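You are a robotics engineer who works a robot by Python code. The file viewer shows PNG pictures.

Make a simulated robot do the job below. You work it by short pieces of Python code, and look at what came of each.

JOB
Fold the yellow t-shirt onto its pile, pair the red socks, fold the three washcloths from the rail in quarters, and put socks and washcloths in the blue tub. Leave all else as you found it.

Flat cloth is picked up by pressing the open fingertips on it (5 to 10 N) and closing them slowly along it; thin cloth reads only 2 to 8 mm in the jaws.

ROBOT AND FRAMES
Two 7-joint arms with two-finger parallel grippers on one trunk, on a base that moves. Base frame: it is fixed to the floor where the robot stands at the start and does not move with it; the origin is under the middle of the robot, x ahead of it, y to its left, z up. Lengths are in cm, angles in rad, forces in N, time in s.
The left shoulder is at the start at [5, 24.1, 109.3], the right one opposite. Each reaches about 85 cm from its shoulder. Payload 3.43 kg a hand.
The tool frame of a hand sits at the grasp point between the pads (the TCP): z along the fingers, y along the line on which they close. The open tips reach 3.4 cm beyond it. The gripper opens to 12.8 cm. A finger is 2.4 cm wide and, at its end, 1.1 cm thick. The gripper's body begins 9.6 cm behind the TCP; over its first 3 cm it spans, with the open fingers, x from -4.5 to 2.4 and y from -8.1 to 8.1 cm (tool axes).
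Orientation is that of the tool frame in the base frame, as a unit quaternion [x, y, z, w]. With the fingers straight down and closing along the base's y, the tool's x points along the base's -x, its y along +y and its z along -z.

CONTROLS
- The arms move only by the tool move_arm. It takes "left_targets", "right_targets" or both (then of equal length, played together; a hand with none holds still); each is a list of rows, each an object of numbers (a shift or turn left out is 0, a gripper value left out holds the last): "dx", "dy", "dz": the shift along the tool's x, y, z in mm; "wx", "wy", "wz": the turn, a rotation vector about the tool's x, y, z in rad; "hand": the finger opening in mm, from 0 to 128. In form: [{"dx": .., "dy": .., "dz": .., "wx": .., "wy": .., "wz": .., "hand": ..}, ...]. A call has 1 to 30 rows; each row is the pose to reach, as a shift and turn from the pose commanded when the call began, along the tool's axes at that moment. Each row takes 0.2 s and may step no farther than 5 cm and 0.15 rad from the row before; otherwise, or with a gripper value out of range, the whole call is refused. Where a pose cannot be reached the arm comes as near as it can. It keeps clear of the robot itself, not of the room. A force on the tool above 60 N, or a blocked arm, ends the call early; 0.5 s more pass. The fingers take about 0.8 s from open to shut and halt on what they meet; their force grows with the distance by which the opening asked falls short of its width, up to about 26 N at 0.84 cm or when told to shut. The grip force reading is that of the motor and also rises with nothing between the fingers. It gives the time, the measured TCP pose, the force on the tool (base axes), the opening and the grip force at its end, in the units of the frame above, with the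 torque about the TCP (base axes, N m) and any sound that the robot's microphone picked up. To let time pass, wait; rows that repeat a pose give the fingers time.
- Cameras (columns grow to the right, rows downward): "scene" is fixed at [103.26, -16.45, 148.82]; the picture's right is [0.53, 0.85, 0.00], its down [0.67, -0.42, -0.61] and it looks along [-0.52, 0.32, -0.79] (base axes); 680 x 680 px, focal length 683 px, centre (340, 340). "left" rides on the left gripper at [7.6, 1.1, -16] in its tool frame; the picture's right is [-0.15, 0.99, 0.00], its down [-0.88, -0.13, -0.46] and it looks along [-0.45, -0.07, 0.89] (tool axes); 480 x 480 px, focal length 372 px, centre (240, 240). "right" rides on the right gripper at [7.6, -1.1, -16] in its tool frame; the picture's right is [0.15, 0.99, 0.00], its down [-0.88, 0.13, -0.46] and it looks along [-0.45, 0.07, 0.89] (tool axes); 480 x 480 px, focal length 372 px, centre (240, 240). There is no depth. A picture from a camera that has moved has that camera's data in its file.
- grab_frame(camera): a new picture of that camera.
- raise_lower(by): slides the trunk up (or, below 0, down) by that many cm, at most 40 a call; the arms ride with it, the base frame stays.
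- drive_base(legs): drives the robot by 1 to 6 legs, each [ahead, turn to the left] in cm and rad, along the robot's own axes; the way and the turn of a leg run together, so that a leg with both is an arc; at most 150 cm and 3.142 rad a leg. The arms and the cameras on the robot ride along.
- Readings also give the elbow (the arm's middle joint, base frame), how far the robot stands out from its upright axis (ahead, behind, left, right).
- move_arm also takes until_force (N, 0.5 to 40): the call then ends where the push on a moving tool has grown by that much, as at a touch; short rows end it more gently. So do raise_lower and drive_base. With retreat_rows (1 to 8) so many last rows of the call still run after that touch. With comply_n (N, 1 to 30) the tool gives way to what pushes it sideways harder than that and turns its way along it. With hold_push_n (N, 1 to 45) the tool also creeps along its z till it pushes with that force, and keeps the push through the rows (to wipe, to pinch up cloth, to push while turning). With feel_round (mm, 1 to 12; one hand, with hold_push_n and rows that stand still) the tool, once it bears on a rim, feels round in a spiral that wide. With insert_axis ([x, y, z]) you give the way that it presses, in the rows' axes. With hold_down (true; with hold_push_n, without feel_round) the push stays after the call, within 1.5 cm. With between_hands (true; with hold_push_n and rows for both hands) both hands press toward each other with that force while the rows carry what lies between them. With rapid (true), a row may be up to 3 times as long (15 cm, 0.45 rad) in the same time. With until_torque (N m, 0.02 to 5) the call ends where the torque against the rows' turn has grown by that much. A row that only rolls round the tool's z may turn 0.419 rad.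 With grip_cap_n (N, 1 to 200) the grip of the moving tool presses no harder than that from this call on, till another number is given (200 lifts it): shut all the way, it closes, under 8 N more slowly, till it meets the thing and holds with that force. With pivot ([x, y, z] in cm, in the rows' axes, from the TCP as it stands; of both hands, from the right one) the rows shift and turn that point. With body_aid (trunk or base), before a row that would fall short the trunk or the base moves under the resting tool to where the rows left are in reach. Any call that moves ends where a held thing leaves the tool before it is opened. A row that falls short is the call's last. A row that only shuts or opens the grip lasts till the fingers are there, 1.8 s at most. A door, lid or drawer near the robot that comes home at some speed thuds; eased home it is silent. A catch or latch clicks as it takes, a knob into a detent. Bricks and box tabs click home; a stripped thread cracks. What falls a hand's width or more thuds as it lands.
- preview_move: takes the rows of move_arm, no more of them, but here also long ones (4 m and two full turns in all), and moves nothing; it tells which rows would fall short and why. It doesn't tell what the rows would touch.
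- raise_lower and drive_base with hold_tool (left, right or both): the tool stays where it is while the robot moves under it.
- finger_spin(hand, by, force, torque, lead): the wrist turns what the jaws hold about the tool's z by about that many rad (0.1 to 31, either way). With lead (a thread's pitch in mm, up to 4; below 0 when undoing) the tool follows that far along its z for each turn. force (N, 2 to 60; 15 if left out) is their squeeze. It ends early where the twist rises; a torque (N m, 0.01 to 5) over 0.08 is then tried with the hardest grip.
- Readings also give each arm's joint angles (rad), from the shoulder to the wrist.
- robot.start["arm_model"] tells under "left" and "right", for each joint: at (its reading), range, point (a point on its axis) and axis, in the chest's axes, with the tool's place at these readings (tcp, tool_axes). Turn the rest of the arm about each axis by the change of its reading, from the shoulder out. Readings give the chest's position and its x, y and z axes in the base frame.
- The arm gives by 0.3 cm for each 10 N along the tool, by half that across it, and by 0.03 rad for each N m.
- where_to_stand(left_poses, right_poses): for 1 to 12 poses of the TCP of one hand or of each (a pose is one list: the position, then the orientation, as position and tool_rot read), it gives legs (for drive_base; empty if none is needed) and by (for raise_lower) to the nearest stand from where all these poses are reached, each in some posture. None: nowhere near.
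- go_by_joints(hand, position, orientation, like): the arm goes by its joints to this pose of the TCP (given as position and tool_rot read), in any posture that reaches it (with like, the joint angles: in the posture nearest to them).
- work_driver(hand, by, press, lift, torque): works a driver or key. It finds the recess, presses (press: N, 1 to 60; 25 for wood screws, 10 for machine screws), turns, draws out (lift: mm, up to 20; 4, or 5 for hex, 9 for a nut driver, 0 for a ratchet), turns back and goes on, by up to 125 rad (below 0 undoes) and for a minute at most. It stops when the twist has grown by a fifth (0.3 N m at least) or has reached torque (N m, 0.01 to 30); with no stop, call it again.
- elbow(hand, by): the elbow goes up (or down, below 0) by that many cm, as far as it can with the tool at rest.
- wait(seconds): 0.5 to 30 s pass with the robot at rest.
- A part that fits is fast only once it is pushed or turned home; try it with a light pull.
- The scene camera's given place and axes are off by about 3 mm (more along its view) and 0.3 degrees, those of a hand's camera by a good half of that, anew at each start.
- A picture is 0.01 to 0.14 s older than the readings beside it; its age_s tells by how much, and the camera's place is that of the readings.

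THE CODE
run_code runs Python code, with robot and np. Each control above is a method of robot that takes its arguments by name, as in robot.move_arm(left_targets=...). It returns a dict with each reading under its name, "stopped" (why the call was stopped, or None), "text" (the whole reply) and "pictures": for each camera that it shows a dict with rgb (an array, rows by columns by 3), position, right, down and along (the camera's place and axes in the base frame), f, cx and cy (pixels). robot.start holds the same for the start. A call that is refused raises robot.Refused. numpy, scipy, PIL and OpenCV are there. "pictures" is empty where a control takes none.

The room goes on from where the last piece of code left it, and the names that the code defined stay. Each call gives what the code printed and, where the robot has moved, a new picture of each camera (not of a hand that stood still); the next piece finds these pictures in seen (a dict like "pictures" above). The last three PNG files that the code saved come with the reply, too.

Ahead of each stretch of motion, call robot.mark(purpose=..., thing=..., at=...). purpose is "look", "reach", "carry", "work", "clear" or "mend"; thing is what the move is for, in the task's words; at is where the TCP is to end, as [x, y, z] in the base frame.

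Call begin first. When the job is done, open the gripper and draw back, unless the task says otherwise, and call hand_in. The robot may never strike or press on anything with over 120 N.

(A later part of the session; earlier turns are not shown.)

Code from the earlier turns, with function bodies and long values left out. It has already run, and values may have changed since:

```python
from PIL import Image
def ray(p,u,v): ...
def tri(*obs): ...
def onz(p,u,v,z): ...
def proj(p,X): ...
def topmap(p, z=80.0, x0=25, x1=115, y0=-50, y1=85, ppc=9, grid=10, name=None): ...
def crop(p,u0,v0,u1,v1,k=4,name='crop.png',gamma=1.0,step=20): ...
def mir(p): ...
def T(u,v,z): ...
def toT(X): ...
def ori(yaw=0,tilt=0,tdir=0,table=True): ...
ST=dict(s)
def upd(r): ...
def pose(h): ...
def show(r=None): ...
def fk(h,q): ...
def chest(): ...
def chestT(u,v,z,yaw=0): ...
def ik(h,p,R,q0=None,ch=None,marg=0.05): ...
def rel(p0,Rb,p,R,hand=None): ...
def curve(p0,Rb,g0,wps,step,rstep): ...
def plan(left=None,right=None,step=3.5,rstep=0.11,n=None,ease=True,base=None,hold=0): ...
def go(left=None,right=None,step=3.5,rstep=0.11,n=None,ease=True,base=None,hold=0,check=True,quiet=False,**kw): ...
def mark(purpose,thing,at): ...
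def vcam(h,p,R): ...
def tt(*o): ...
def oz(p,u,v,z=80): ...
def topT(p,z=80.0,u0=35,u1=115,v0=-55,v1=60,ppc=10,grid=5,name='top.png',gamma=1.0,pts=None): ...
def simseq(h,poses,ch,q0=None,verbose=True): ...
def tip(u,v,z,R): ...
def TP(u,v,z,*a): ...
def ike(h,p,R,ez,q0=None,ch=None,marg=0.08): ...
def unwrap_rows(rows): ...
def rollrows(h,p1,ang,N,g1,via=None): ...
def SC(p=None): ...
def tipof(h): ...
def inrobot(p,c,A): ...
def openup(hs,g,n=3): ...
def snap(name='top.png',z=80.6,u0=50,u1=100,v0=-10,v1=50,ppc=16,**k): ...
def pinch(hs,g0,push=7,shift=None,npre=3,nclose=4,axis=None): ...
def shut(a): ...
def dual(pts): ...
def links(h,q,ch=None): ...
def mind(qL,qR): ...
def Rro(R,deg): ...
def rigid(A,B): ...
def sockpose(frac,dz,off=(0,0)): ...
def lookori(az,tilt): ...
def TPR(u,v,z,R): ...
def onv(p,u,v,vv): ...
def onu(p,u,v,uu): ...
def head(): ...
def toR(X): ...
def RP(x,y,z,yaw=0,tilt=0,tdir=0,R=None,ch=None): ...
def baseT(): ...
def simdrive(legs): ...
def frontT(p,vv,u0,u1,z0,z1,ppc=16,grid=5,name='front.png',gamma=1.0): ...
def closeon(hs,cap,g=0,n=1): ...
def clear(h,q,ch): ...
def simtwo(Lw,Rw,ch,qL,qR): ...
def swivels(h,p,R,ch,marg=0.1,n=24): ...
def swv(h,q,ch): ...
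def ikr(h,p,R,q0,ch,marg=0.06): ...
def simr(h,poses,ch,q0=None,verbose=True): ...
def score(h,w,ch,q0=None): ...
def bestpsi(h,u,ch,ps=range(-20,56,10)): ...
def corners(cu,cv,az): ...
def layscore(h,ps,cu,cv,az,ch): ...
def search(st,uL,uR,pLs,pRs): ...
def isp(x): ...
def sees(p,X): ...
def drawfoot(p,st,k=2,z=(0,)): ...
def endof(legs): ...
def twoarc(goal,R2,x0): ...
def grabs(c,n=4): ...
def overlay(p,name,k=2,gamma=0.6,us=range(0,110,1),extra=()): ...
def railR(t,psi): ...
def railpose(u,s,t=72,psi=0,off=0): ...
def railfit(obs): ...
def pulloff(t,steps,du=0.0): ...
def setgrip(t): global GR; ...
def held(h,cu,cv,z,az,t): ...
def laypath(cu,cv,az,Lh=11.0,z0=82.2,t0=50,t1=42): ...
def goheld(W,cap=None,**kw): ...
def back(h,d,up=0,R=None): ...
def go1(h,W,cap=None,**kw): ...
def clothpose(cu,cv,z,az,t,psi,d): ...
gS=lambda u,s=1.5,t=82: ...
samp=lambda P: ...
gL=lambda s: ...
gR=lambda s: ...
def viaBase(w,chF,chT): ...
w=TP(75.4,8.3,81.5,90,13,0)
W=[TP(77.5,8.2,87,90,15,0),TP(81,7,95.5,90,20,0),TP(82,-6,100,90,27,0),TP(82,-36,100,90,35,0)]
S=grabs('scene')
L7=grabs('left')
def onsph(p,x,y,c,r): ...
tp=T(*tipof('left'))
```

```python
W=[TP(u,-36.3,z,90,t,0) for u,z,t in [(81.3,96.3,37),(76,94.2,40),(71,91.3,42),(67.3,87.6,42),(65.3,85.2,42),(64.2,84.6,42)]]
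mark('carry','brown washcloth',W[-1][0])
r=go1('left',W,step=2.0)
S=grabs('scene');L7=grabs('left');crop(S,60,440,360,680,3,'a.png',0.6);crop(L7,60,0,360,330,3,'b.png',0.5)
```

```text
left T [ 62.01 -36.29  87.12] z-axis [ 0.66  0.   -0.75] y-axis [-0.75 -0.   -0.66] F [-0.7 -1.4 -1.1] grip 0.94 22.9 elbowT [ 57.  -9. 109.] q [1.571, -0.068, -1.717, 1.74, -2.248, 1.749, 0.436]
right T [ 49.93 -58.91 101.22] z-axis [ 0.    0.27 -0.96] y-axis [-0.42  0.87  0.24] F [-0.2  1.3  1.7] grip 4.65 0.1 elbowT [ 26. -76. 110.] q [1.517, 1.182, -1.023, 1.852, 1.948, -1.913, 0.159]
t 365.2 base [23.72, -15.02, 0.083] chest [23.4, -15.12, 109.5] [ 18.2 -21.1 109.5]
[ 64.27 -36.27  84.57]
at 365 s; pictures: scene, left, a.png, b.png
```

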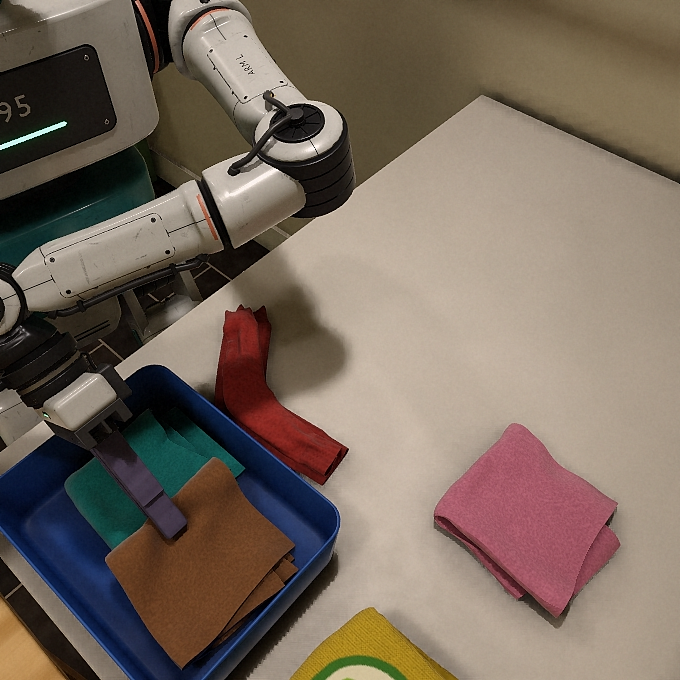

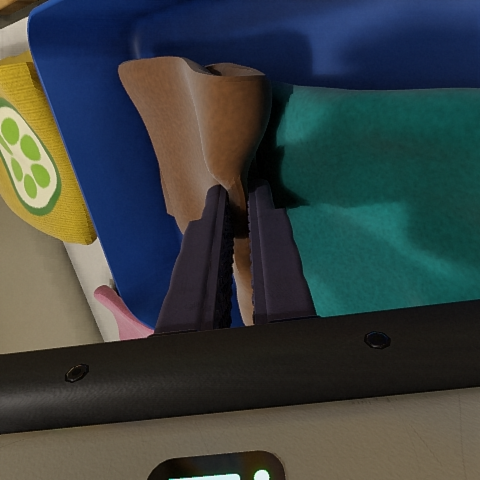

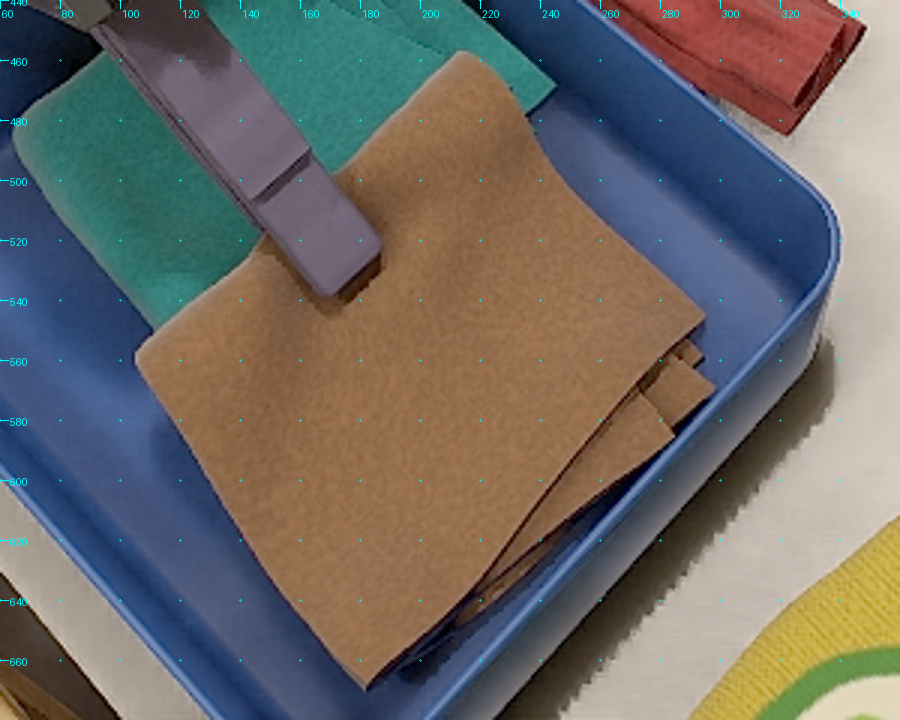

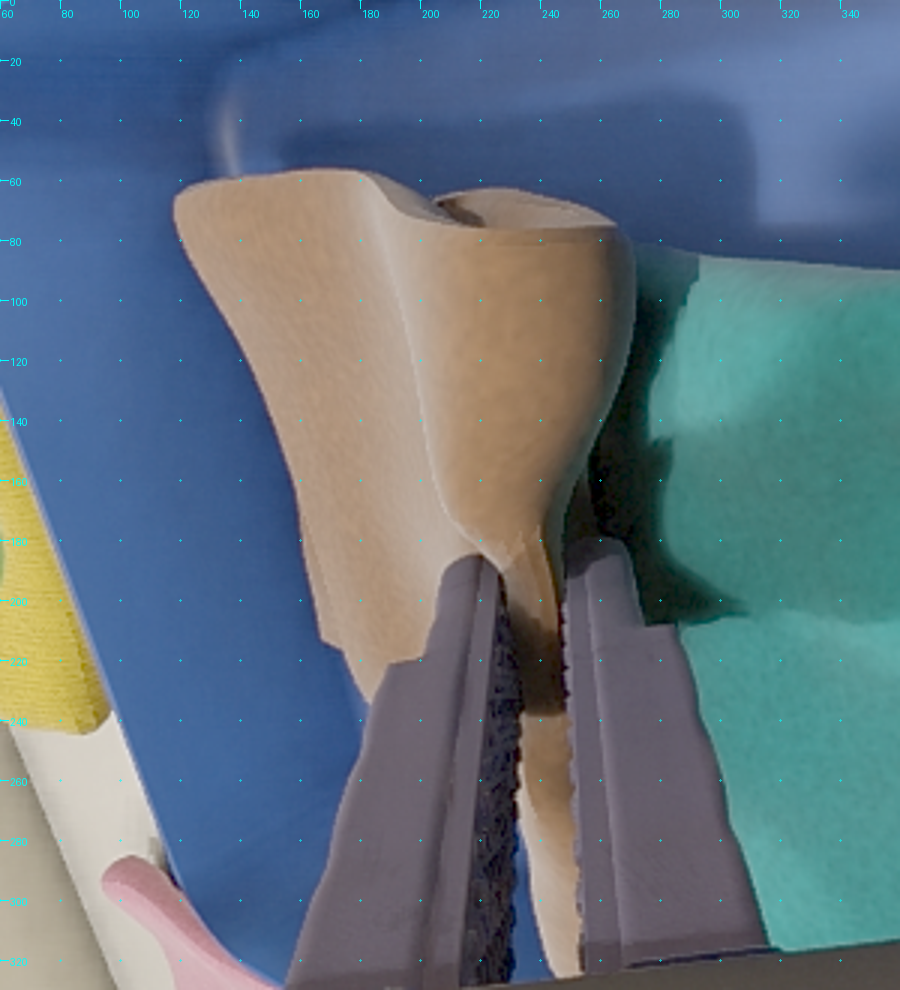

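```python
W=[back('left',3.4,0.5)+(26,),TP(63,-34,93,90,34,0)+(36,),TP(76,-18,93,90,18,0)+(52,),TP(81.8,-10,87,90,13,0)+(54,)]
t=robot.preview_move(**plan(left=W,step=3.4))['text'];print(t[:200])
if 'every row is in reach' in t:
    mark('clear','brown washcloth',W[1][0])
    openup(['left'],25,2)
    mark('reach','pink washcloth',TP(83,-10,81,90,13,0)[0])
    r=go(left=W,step=3.4)
    L7=grabs('left');S=grabs('scene')
    A_=topT(SC(S),z=81.8,u0=74,u1=102,v0=-24,v1=4,ppc=24,name=None,gamma=0.7);B_=topT(L7,z=81.8,u0=74,u1=102,v0=-24,v1=4,ppc=24,name=None,gamma=0.6)
    Image.fromarray(np.hstack([np.array(A_),np.array(B_)])).save('t.png');crop(S,20,380,360,680,3,'a.png',0.6)
```

```text
every row is in reach
left T [ 81.03 -10.02  90.35] z-axis [ 0.23  0.   -0.97] y-axis [-0.97 -0.   -0.23] F [-0.1  0.1  0.2] grip 5.28 0.0 elbowT [ 57.  13. 111.] q [1.62, 0.651, -1.525, 1.395, -1.728, 1.518, -0.627]
right T [ 49.93 -58.91 101.26] z-axis [ 0.    0.27 -0.96] y-axis [-0.42  0.87  0.24] F [0.2 1.7 2.2] grip 4.65 0.0 elbowT [ 26. -76. 110.] q [1.518, 1.182, -1.023, 1.85, 1.948, -1.913, 0.159]
t 369.8 base [23.72, -15.02, 0.083] chest [23.38, -15.13, 109.51] [ 18.1 -21.1 109.5]
at 370 s; pictures: scene, left, t.png, a.png
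```

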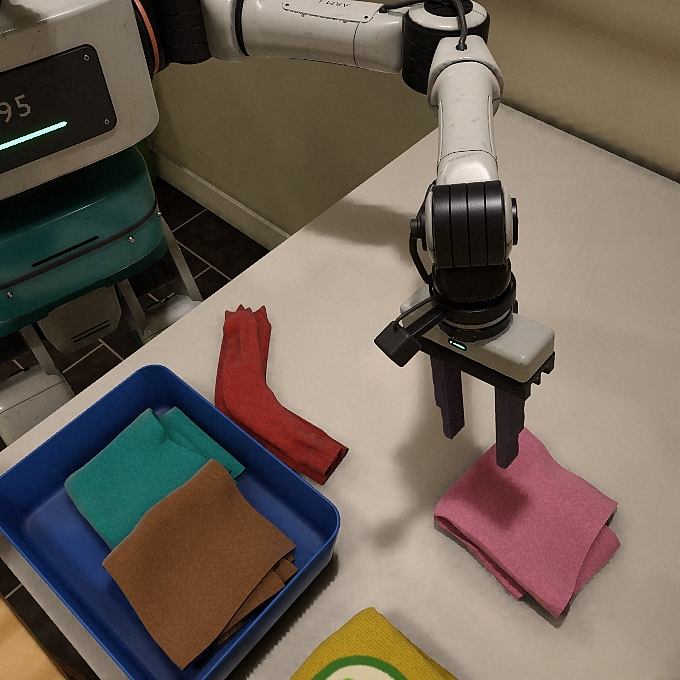

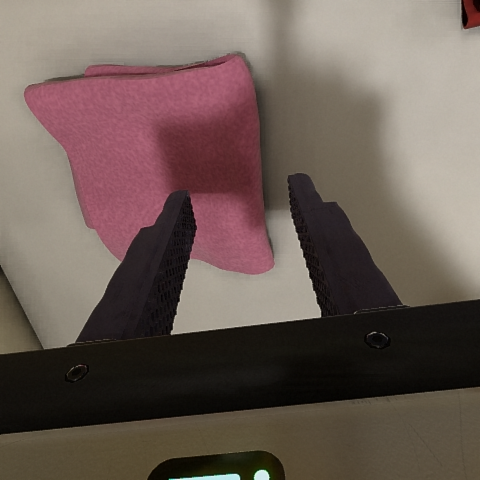

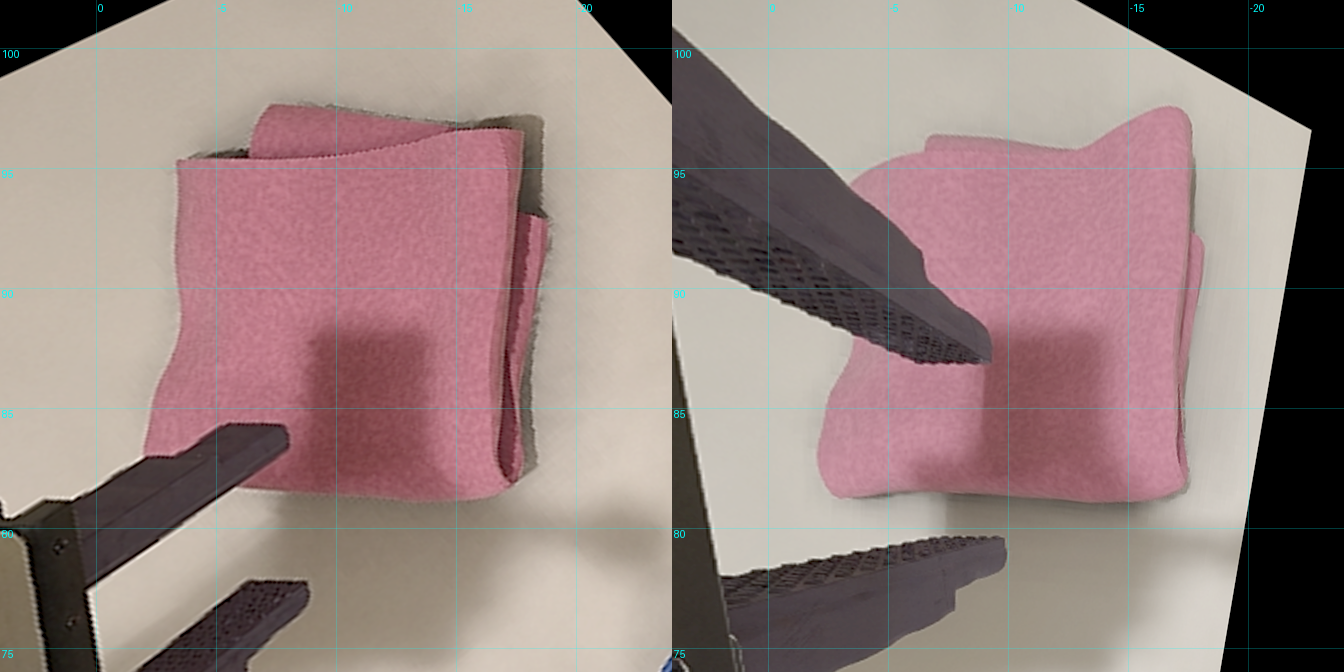

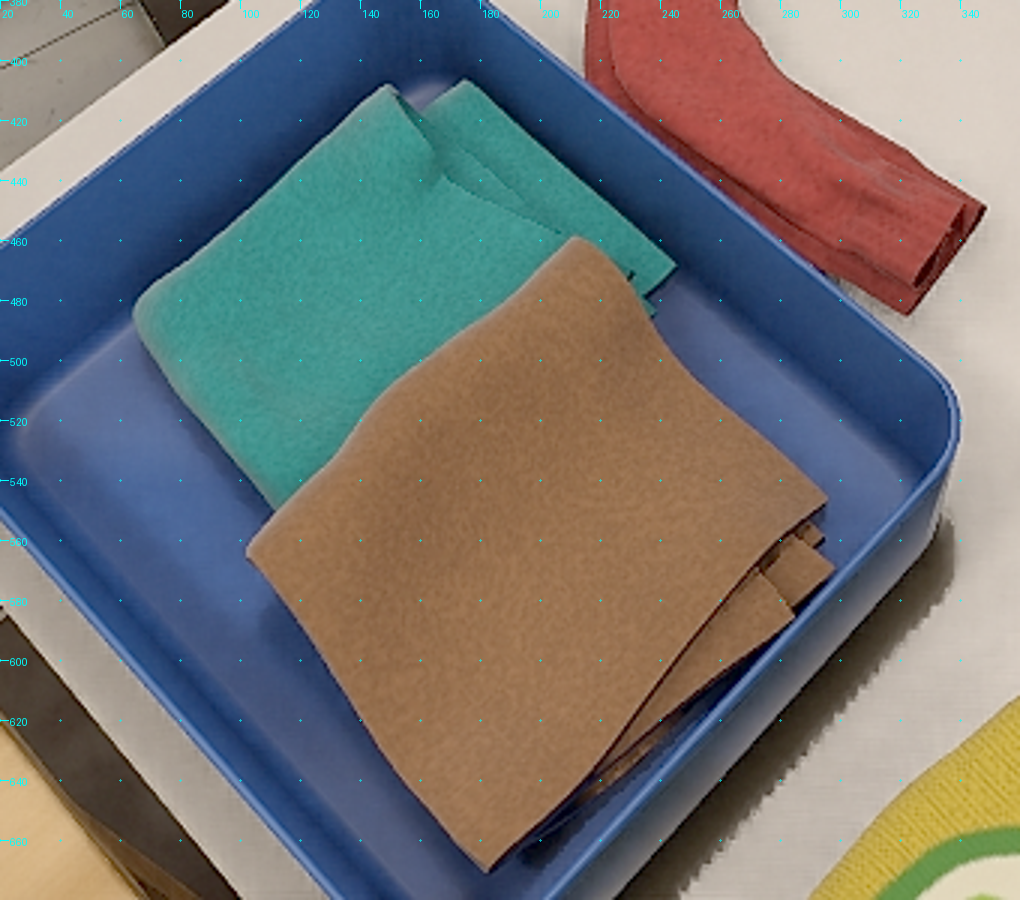

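```python
R7=grabs('right');crop(R7,170,150,460,340,4,'b.png',0.55)
print([proj(R7,T(*X)).round(0) for X in [(62,-43,85),(62,-29,85),(64.5,-42,82),(50,-40,82)]])
```

```text
[array([264., 283.]), array([346., 314.]), array([253., 283.]), array([339., 198.])]
at 370 s; pictures: b.png
```

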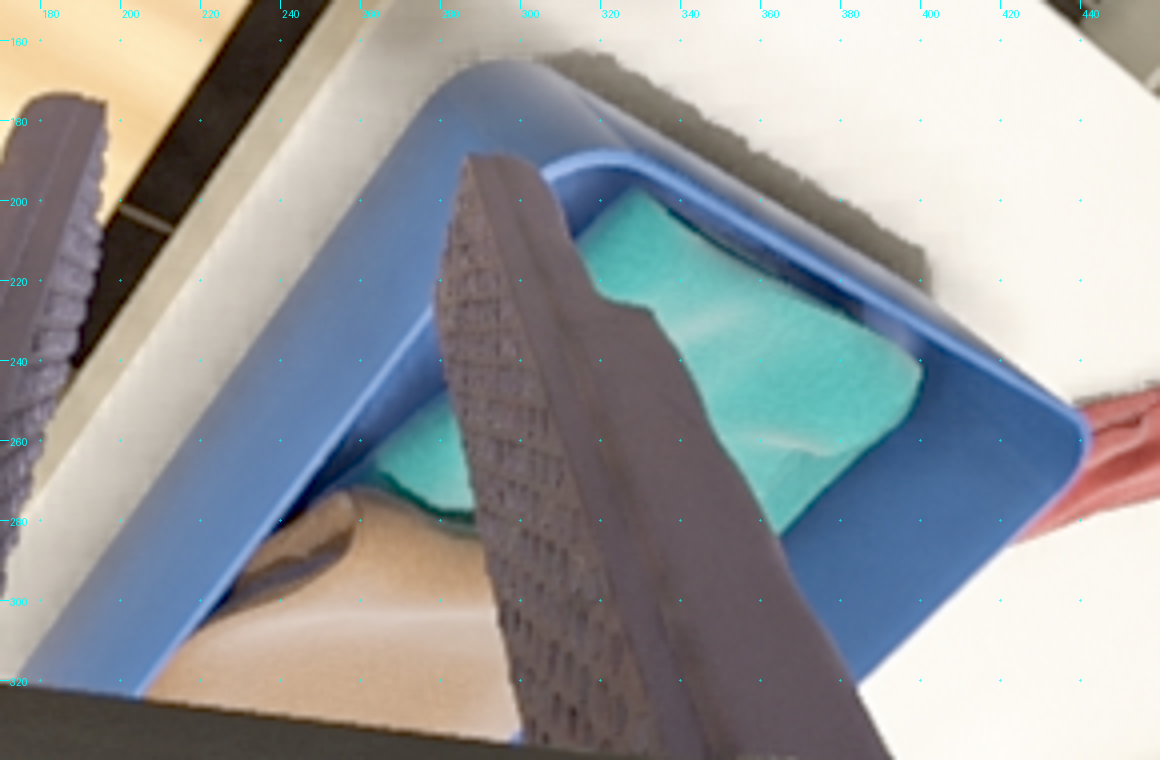

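```python
print('brown loop end',tt((R7,257,275),(SC(S),103,563)),'teal fold corner',tt((R7,330,198),(SC(S),65,484)),'teal ear',tt((R7,399,243),(SC(S),149,409)))
W=[TP(85,-10,87,90,15,0),TP(86,-12,96,85,18,-5),TP(72,-32,102,45,25,-50),TP(57,-51,100,0,35,-90),TP(57,-51,96.5,0,37,-90),TP(57,-40,92,0,42,-90),TP(57,-32.5,85.3,0,42,-90),TP(57,-28,92,0,35,-90)]
simr('left',W,chest())
print('socks');simr('right',[TP(55.5,-19.7,88,66),TP(55.5,-19.7,81,66),TP(58,-19,97,50,10,90),TP(70,-20,99,0,30,90),TP(70,-39,85,0,38,90),TP(70,-46,94,0,30,90)],chest())
```

```text
brown loop end (array([ 61.7, -43.5,  84.2]), array([0.37, 0.37])) teal fold corner (array([ 50.4, -40.8,  81.9]), array([0.13, 0.13])) teal ear (array([ 50.6, -29.2,  83.5]), array([0.07, 0.07]))
l [ 85. -10.  87.] err 0.00 elb [ 57.  12. 111.] wristR [ 56.  23. 113.] d52 wall 42 rail 34 q [ 1.6  0.6 -1.5  1.3 -1.8  1.5 -0.7] lim j6 0.53
l [ 86. -12.  96.] err 0.00 elb [ 57.  10. 115.] wristR [ 56.  22. 122.] d53 wall 43 rail 35 q [ 1.8  0.5 -1.5  1.2 -1.7  1.6 -0.8] lim j6 0.45
l [ 72. -32. 102.] err 0.00 elb [ 57.   5. 120.] wristR [ 46.   7. 126.] d47 wall 44 rail 35 q [ 1.9  0.4 -1.5  1.5 -1.5  1.4 -1. ] lim j6 0.62
l [ 57. -51. 100.] err 0.00 elb [ 57.  -6. 119.] wristR [ 41.  -6. 122.] d49 wall 51 rail 42 q [ 1.9  0.  -1.5  1.4 -1.3  1.1 -1.5] lim j2 0.43
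l [ 57. -51.  96.] err 0.00 elb [ 58.  -5. 116.] wristR [ 41.  -5. 118.] d47 wall 53 rail 45 q [ 1.8  0.1 -1.5  1.5 -1.4  1.  -1.5] lim j2 0.46
l [ 57. -40.  92.] err 0.00 elb [ 58.   8. 110.] wristR [ 38.   7. 112.] d37 wall 46 rail 38 q [ 1.6  0.5 -1.5  2.  -1.6  0.9 -1.4] lim j4 0.56
l [ 57. -32.  85.] err 0.00 elb [ 55.  16. 105.] wristR [ 37.  14. 105.] d33 wall 38 rail 33 q [ 1.4  0.7 -1.5  2.1 -1.7  0.8 -1.6] lim j4 0.40
l [ 57. -28.  92.] err 0.00 elb [ 54.  17. 112.] wristR [ 36.  16. 114.] d33 wall 37 rail 29 q [ 1.7  0.8 -1.5  2.1 -1.4  1.  -1.6] lim j4 0.37
socks
r [ 56. -20.  88.] err 0.00 elb [ 49. -49. 113.] wristR [ 36.   9. 115.] d46 wall 74 rail 65 q [ 1.7 -0.  -1.5  1.6  1.7 -1.6  0.3] lim j2 0.37
r [ 56. -20.  81.] err 0.00 elb [ 49. -49. 107.] wristR [ 36.   9. 108.] d46 wall 74 rail 65 q [ 1.5 -0.  -1.5  1.6  1.5 -1.6  0.3] lim j2 0.37
r [ 58. -19.  97.] err 0.00 elb [ 47. -51. 120.] wristR [ 40.   6. 124.] d48 wall 75 rail 66 q [ 1.9  0.1 -1.5  1.5  2.  -1.5  0.4] lim j2 0.46
r [ 70. -20.  99.] err 0.00 elb [ 48. -53. 117.] wristR [ 53.  -2. 122.] d55 wall 80 rail 71 q [ 1.8  0.1 -1.5  1.   2.1 -1.4  0.8] lim j2 0.49
r [ 70. -39.  85.] err 0.00 elb [ 42. -66. 107.] wristR [ 58. -23. 106.] d53 wall 92 rail 83 q [ 1.5  0.6 -1.5  1.2  2.1 -1.3  0.3] lim j6 0.71
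r [ 70. -46.  94.] err 0.00 elb [ 41. -66. 113.] wristR [ 59. -27. 117.] d54 wall 99 rail 91 q [ 1.7  0.6 -1.5  1.1  2.1 -1.6  0.3] lim j6 0.45
at 370 s; pictures: none, as the robot has not moved
```

```python
w=TP(83.3,-10,81.5,90,13,0)
mark('reach','pink washcloth',w[0])
r=go(left=[TP(82.9,-10,84,90,13,0)+(56,),w+(56,)],step=2.3,quiet=True)
r=pinch(['left'],56,push=7,nclose=5)
if ST['left_grip_width']>0.85:
    W=[TP(85.3,-10,87,90,15,0),TP(87,-12,96,90,22,0),TP(84.5,-23,100.5,90,29,0),TP(82,-36.3,100.4,90,35,0)]
    mark('carry','pink washcloth',TP(63,-36.3,86.6,90,42,0)[0])
    r=go1('left',W,step=3.2)
    L7=grabs('left');crop(L7,120,30,420,330,3,'b.png',0.6)
```

```text
left T [ 83.   -10.13  84.26] z-axis [ 0.24 -0.   -0.97] y-axis [-0.97 -0.   -0.24] F [ 1.6 -0.1  8.9] grip 1.08 25.4 elbowT [ 57.  12. 108.] q [1.515, 0.616, -1.557, 1.306, -1.798, 1.389, -0.654]
right T [ 49.87 -58.93 101.28] z-axis [ 0.    0.26 -0.96] y-axis [-0.42  0.87  0.24] F [0.4 1.8 2.4] grip 4.65 0.0 elbowT [ 26. -76. 110.] q [1.518, 1.182, -1.023, 1.85, 1.948, -1.913, 0.159]
t 376.4 base [23.72, -15.02, 0.083] chest [23.34, -15.16, 109.51] [ 18.1 -21.1 109.5]
{'left': array([ 83.81, -10.14,  80.96])}
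left T [ 80.09 -36.24 102.45] z-axis [ 0.56 -0.   -0.83] y-axis [-0.83  0.01 -0.56] F [ 0.3  0.5 -1.9] grip 1.01 22.9 elbowT [ 56.  -9. 117.] q [1.817, -0.065, -1.536, 0.993, -1.946, 1.532, -0.332]
right T [ 49.94 -58.9  101.27] z-axis [ 0.    0.26 -0.96] y-axis [-0.42  0.88  0.24] F [0.5 1.3 1.7] grip 4.65 0.1 elbowT [ 26. -76. 110.] q [1.518, 1.182, -1.023, 1.85, 1.948, -1.913, 0.159]
t 380.0 base [23.72, -15.02, 0.083] chest [23.4, -15.11, 109.51] [ 18.2 -21.1 109.5]
[ 82.   -36.24  99.64]
at 381 s; pictures: scene, left, b.png
```

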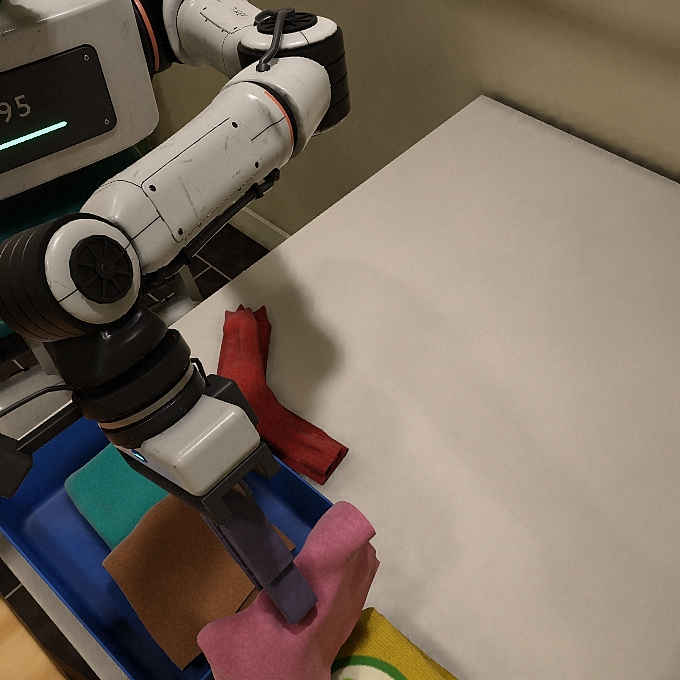

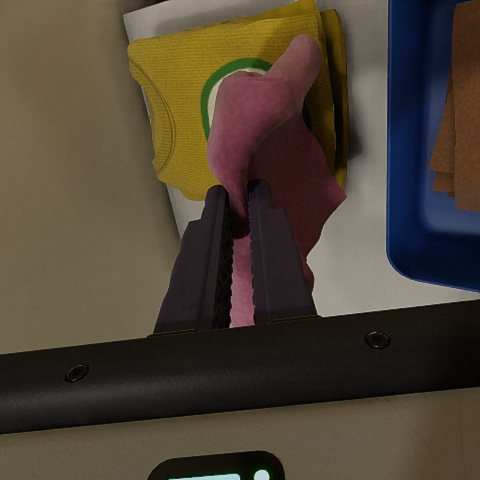

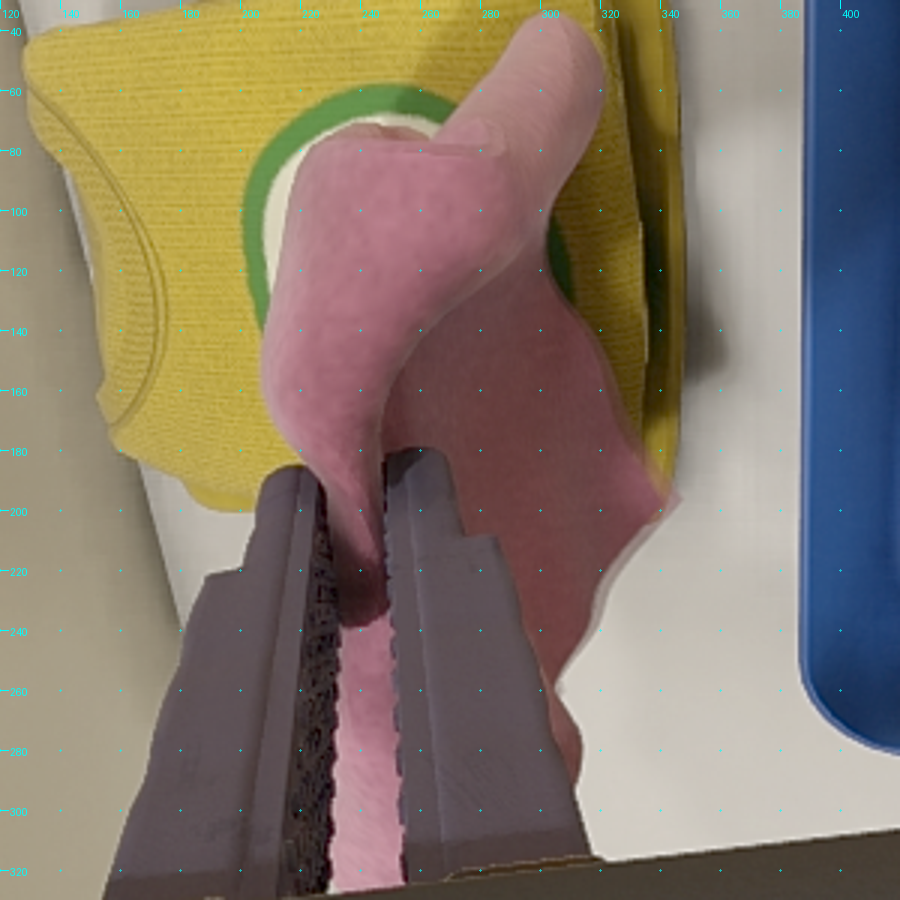

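```python
W=[TP(u,-36.3,z,90,t,0) for u,z,t in [(81.3,96.2,37),(76,94.2,40),(71,91.5,42),(67.3,88.6,43),(64.8,87.0,44),(63.0,86.6,44)]]
mark('carry','pink washcloth',W[-1][0])
r=go1('left',W,step=2.0)
S=grabs('scene');L7=grabs('left');crop(S,60,420,360,680,3,'a.png',0.7);crop(L7,60,0,360,330,3,'b.png',0.6)
```

```text
left T [ 60.63 -36.39  89.08] z-axis [ 0.69  0.   -0.72] y-axis [-0.72 -0.   -0.69] F [-1.7  0.1 -0.3] grip 1.01 23.4 elbowT [ 57. -10. 112.] q [1.658, -0.103, -1.742, 1.78, -2.182, 1.763, 0.51]
right T [ 49.94 -58.91 101.26] z-axis [ 0.    0.27 -0.96] y-axis [-0.42  0.87  0.24] F [0.6 1.6 1.8] grip 4.65 0.1 elbowT [ 26. -76. 110.] q [1.518, 1.182, -1.023, 1.85, 1.948, -1.913, 0.159]
t 384.0 base [23.72, -15.02, 0.083] chest [23.41, -15.12, 109.51] [ 18.2 -21.1 109.5]
[ 62.97 -36.38  86.62]
at 384 s; pictures: scene, left, a.png, b.png
```

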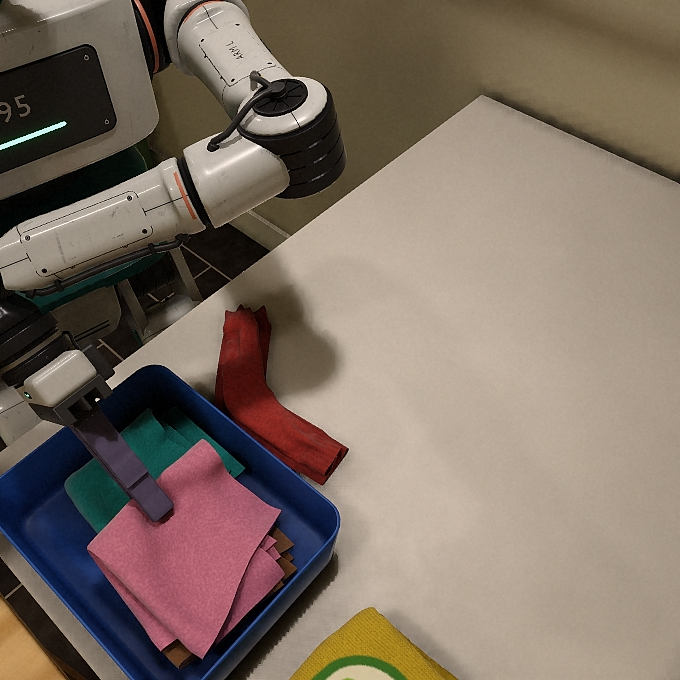

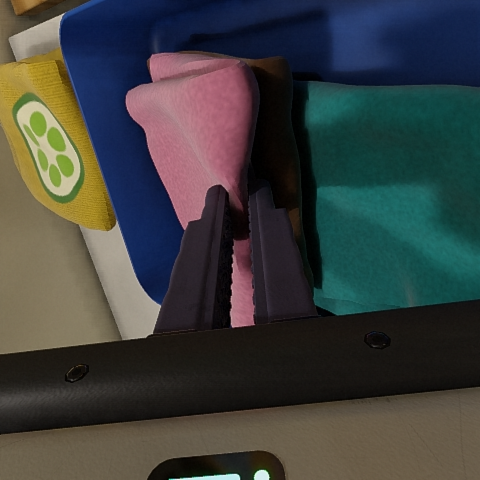

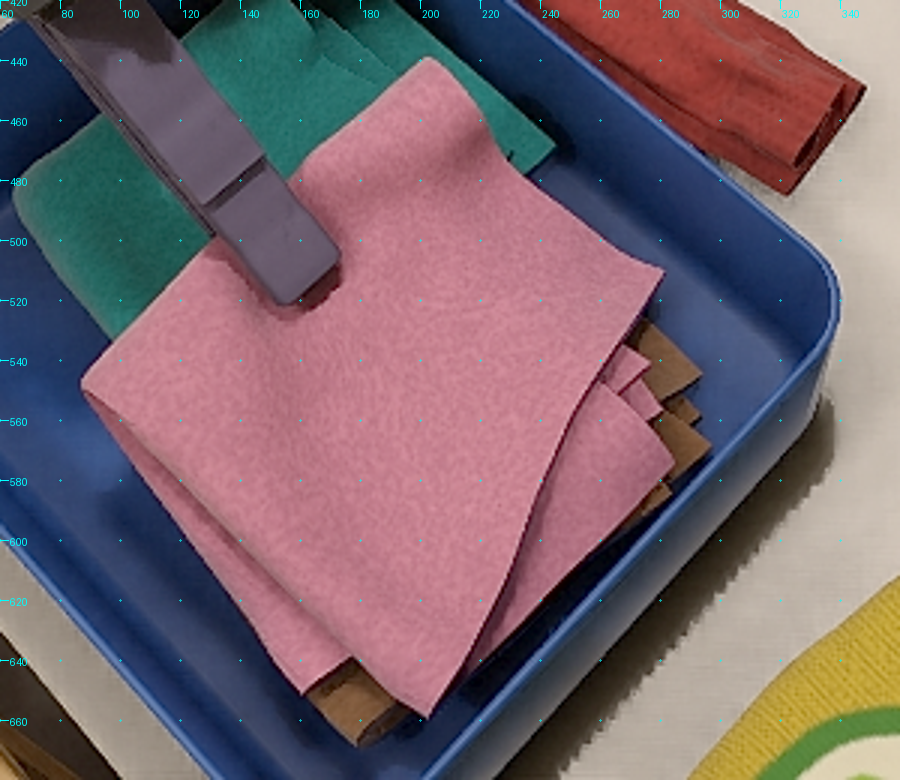

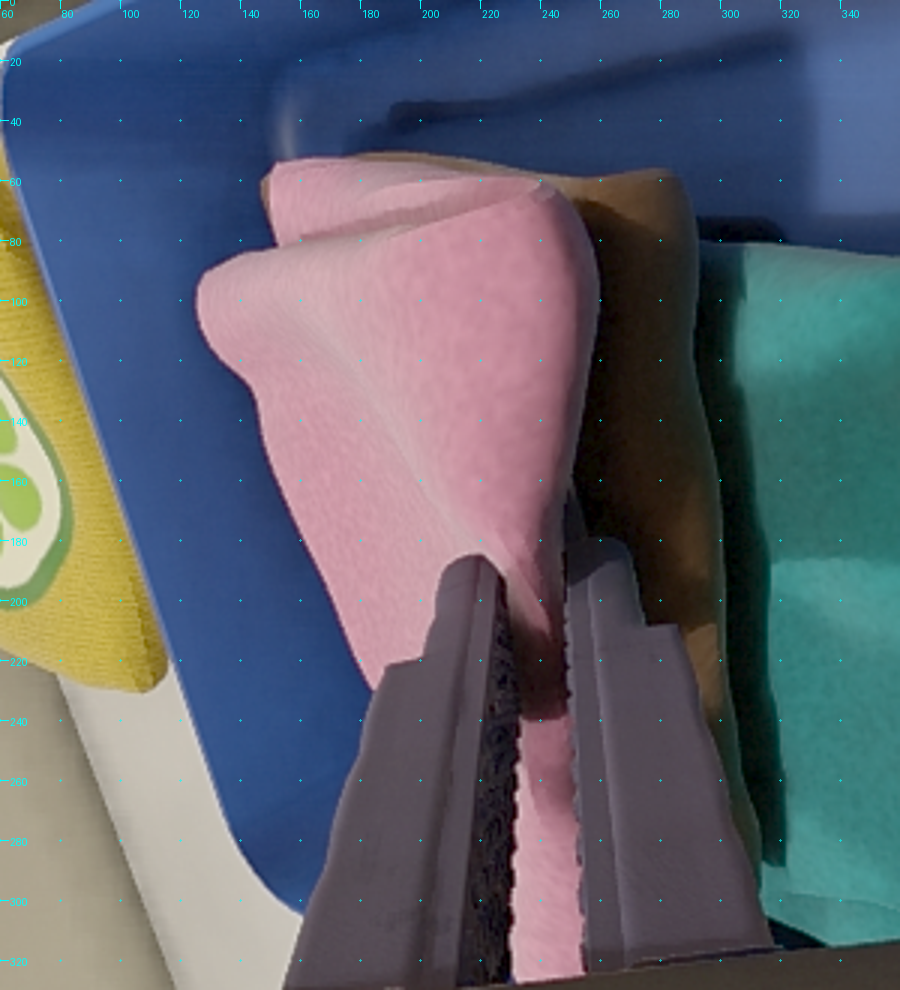

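```python
topT(SC(S),z=84.5,u0=54,u1=80,v0=-49,v1=-23,ppc=34,name='t.png',gamma=0.7)
for n,(x,y) in dict(top=(280,510),a=(276,541),b=(280,557),c=(284,573),ear=(203,659),ear2=(161,651),fold1=(87,548),fold2=(203,439)).items(): print(n,oz(SC(S),x,y,84))
print(tt((SC(S),203,659),(L7,126,98)),tt((SC(S),161,651),(L7,152,55)),tt((SC(S),87,548),(L7,242,61)))
```

```text
top [ 70.2 -28.1  84. ]
a [ 72.2 -30.6  84. ]
b [ 73.6 -31.5  84. ]
c [ 75.  -32.3  84. ]
ear [ 75.  -42.5  84. ]
ear2 [ 71.8 -44.5  84. ]
fold1 [ 59.  -43.4  84. ]
fold2 [ 58.3 -27.8  84. ]
(array([ 75.2, -42.3,  84.6]), array([0.26, 0.26])) (array([ 71.7, -44.5,  83.9]), array([0.04, 0.04])) (array([ 60.7, -43.5,  87.1]), array([0.05, 0.05]))
at 384 s; pictures: t.png
```

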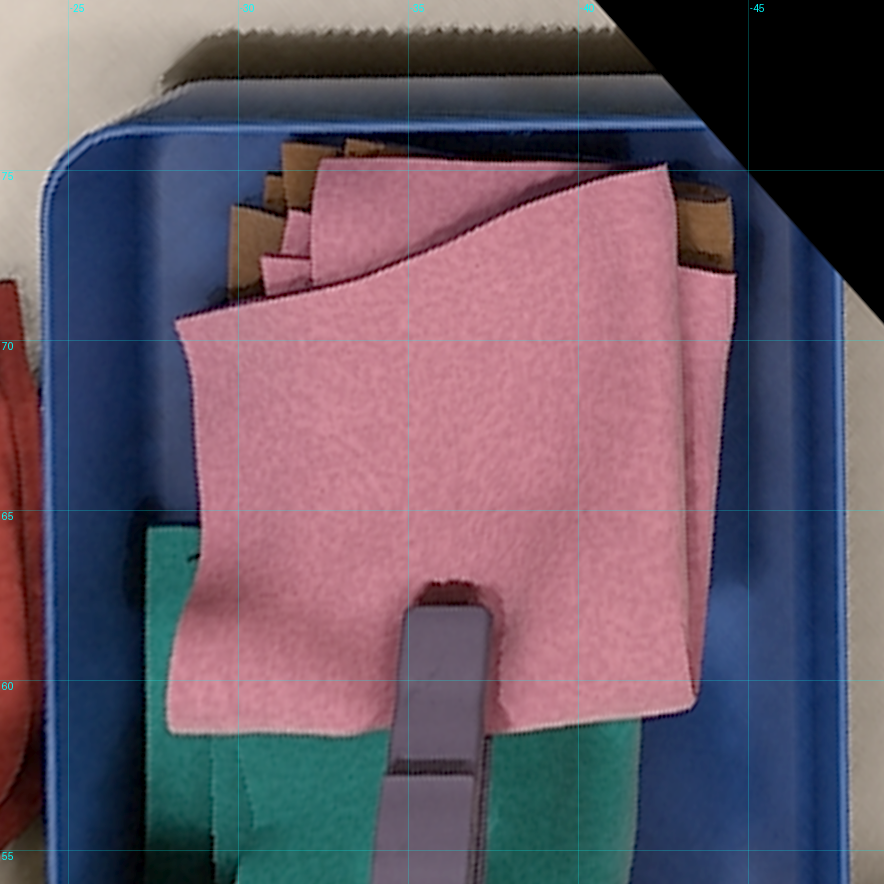

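```python
W=[back('left',3.2,0.5)+(26,),TP(62,-35,92,90,30,0)+(22,),TP(65.5,-33,90.5,90,14,0)+(14,)]
t=robot.preview_move(**plan(left=W,step=3))['text'];print(t[:200])
if 'every row is in reach' in t:
    mark('clear','pink washcloth',W[-1][0])
    openup(['left'],25,2)
    r=go(left=W,step=3)
    L7=grabs('left');S=grabs('scene')
    A_=topT(SC(S),z=84.5,u0=54,u1=80,v0=-49,v1=-23,ppc=26,name=None,gamma=0.7);B_=topT(L7,z=84.5,u0=54,u1=80,v0=-49,v1=-23,ppc=26,name=None,gamma=0.6)
    Image.fromarray(np.hstack([np.array(A_),np.array(B_)])).save('t.png')
```

```text
every row is in reach
left T [ 64.71 -32.96  93.78] z-axis [ 0.24  0.   -0.97] y-axis [-0.97  0.01 -0.24] F [-1.7 -0.  -1.4] grip 1.47 0.1 elbowT [ 58.  -3. 114.] q [1.714, 0.12, -1.513, 1.518, -1.674, 1.66, 0.012]
right T [ 49.94 -58.91 101.27] z-axis [ 0.    0.26 -0.96] y-axis [-0.42  0.88  0.24] F [0.2 1.1 1.6] grip 4.65 0.1 elbowT [ 26. -76. 110.] q [1.518, 1.18, -1.023, 1.85, 1.948, -1.915, 0.159]
t 387.8 base [23.72, -15.02, 0.083] chest [23.4, -15.11, 109.45] [ 18.2 -21.1 109.4]
at 388 s; pictures: scene, left, t.png
```

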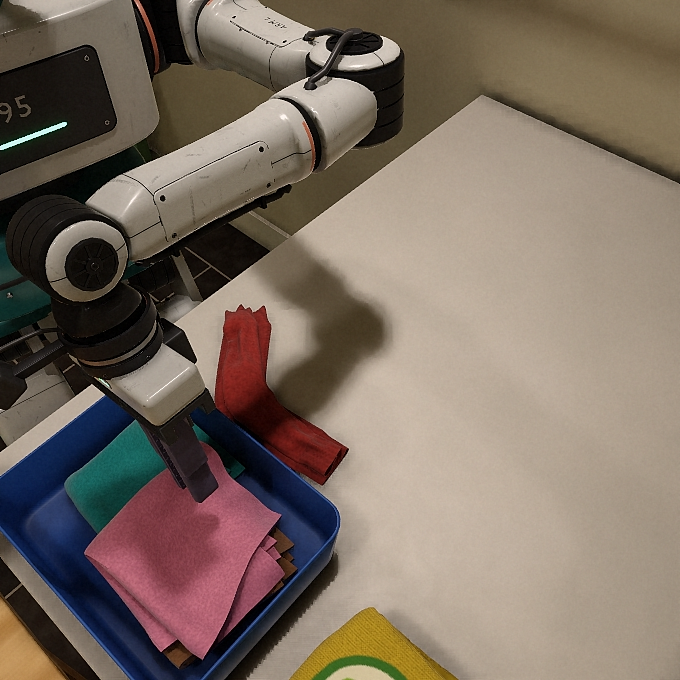

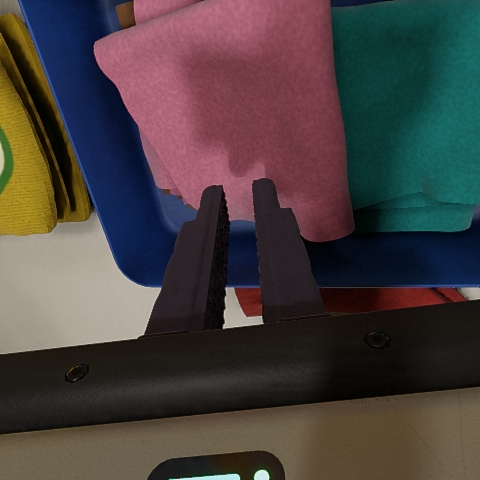

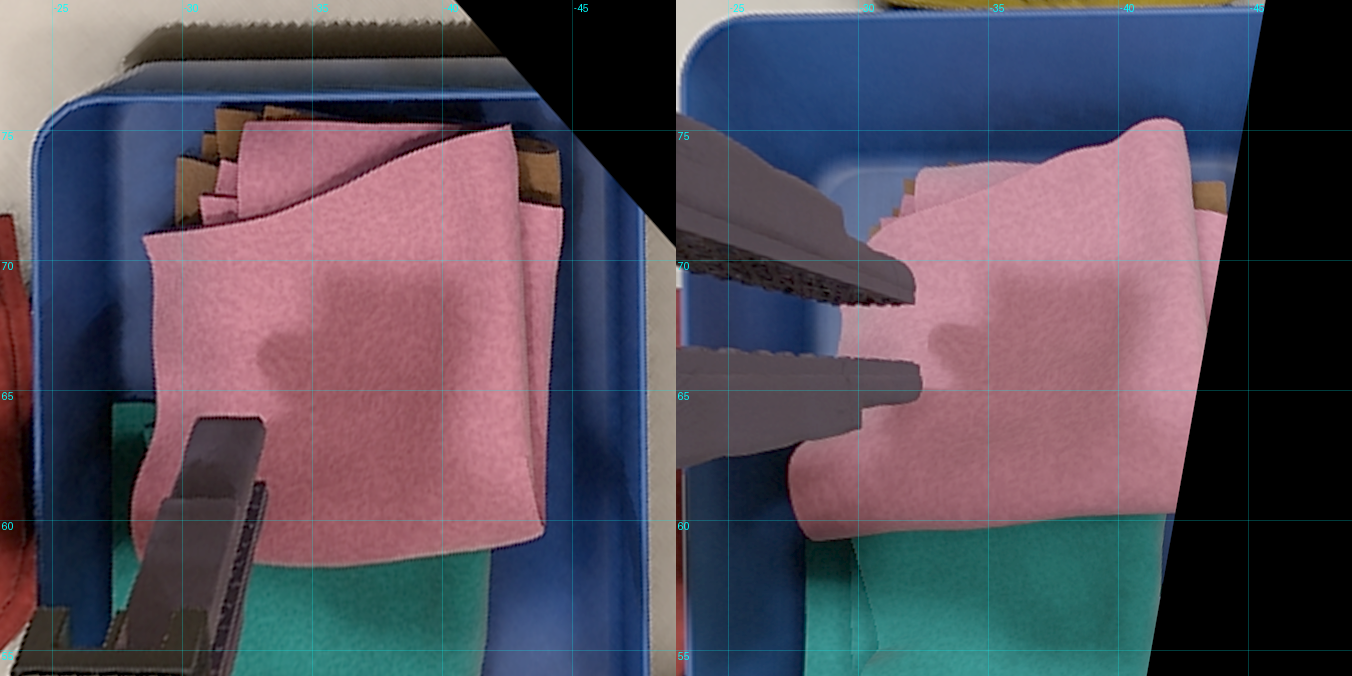

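```python
W=[TP(67.6,-33.4,86,90,6,0),TP(68.2,-33.5,83.7,90,4,0),TP(69.7,-33.8,83.5,90,4,0),TP(71.4,-34.2,83.3,90,4,0),TP(71.7,-34.2,86,90,4,0),TP(70,-30,92,90,6,0)]
mark('work','pink washcloth',W[3][0])
r=go(left=W,step=1.3)
L7=grabs('left');S=grabs('scene')
A_=topT(SC(S),z=84.5,u0=54,u1=80,v0=-49,v1=-23,ppc=26,name=None,gamma=0.7);B_=topT(L7,z=84.5,u0=54,u1=80,v0=-49,v1=-23,ppc=26,name=None,gamma=0.6)
Image.fromarray(np.hstack([np.array(A_),np.array(B_)])).save('t.png')
```

```text
left T [ 69.65 -30.01  95.39] z-axis [ 0.11  0.   -0.99] y-axis [-0.99 -0.01 -0.11] F [ 0.4  0.5 -0.9] grip 1.36 0.2 elbowT [ 59.  -2. 114.] q [1.714, 0.168, -1.473, 1.293, -1.574, 1.698, -0.234]
right T [ 49.93 -58.92 101.26] z-axis [ 0.    0.27 -0.96] y-axis [-0.42  0.87  0.24] F [0.2 1.5 0.7] grip 4.65 0.0 elbowT [ 26. -76. 110.] q [1.518, 1.18, -1.023, 1.85, 1.95, -1.915, 0.159]
t 391.8 base [23.72, -15.02, 0.083] chest [23.4, -15.12, 109.45] [ 18.2 -21.1 109.4]
at 392 s; pictures: scene, left, t.png
```

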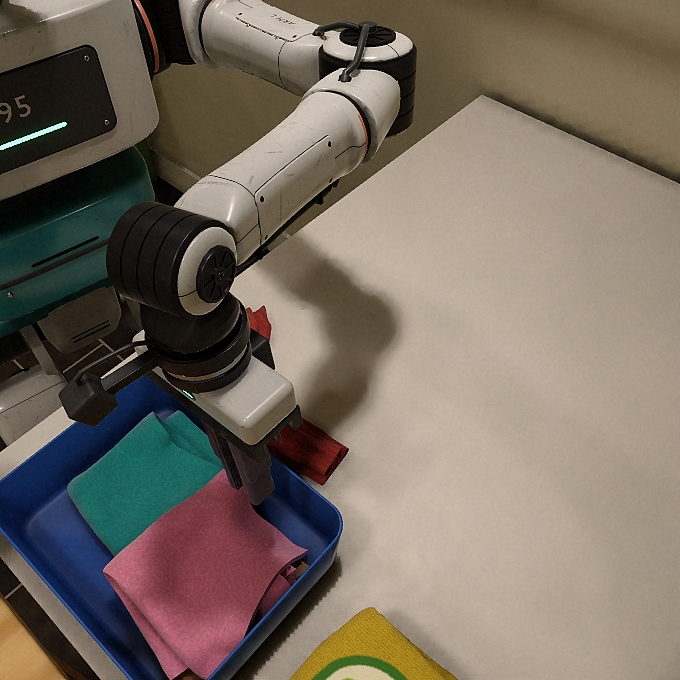

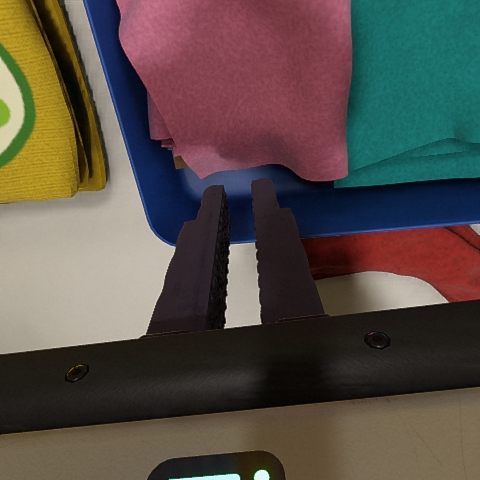

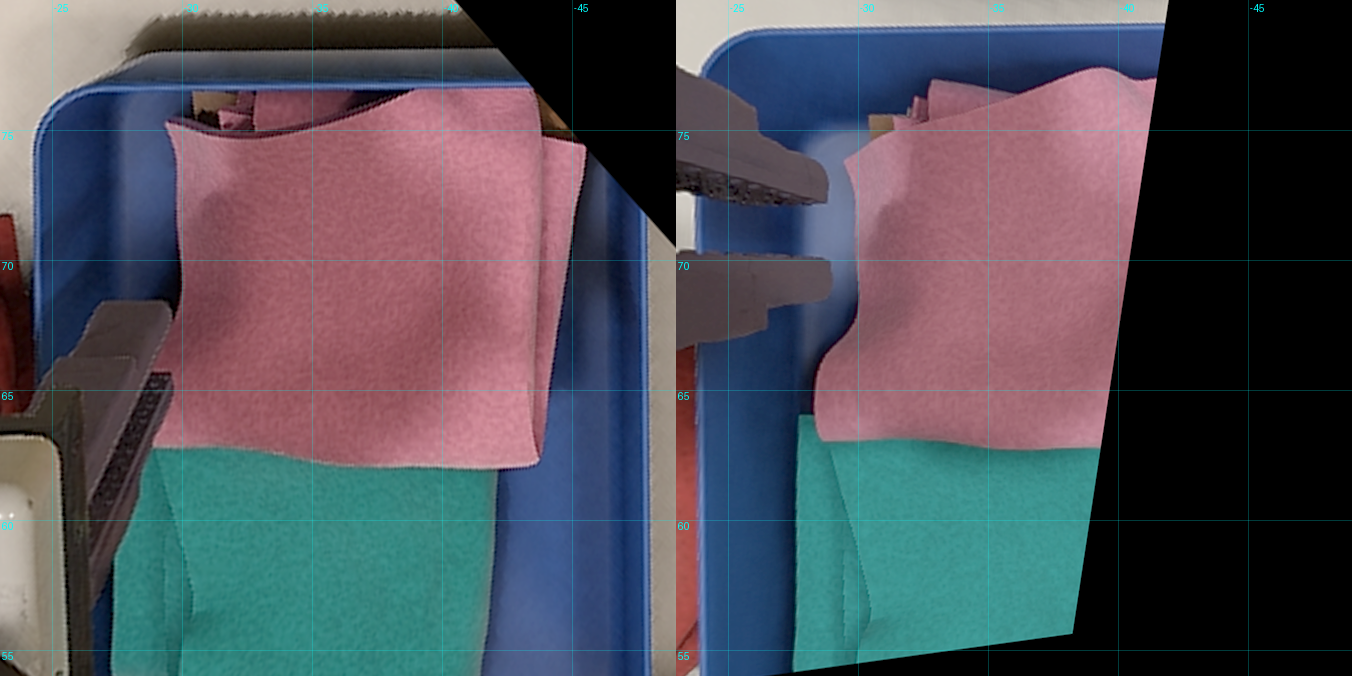

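```python
L7=grabs('left',8);S=grabs('scene',8);R7=grabs('right',6)
crop(L7,100,0,370,210,4,'a.png',0.5);crop(S,80,460,360,680,4,'b.png',0.6);crop(R7,170,200,330,340,6,'c.png',0.55)
```

```text
at 392 s; pictures: a.png, b.png, c.png
```

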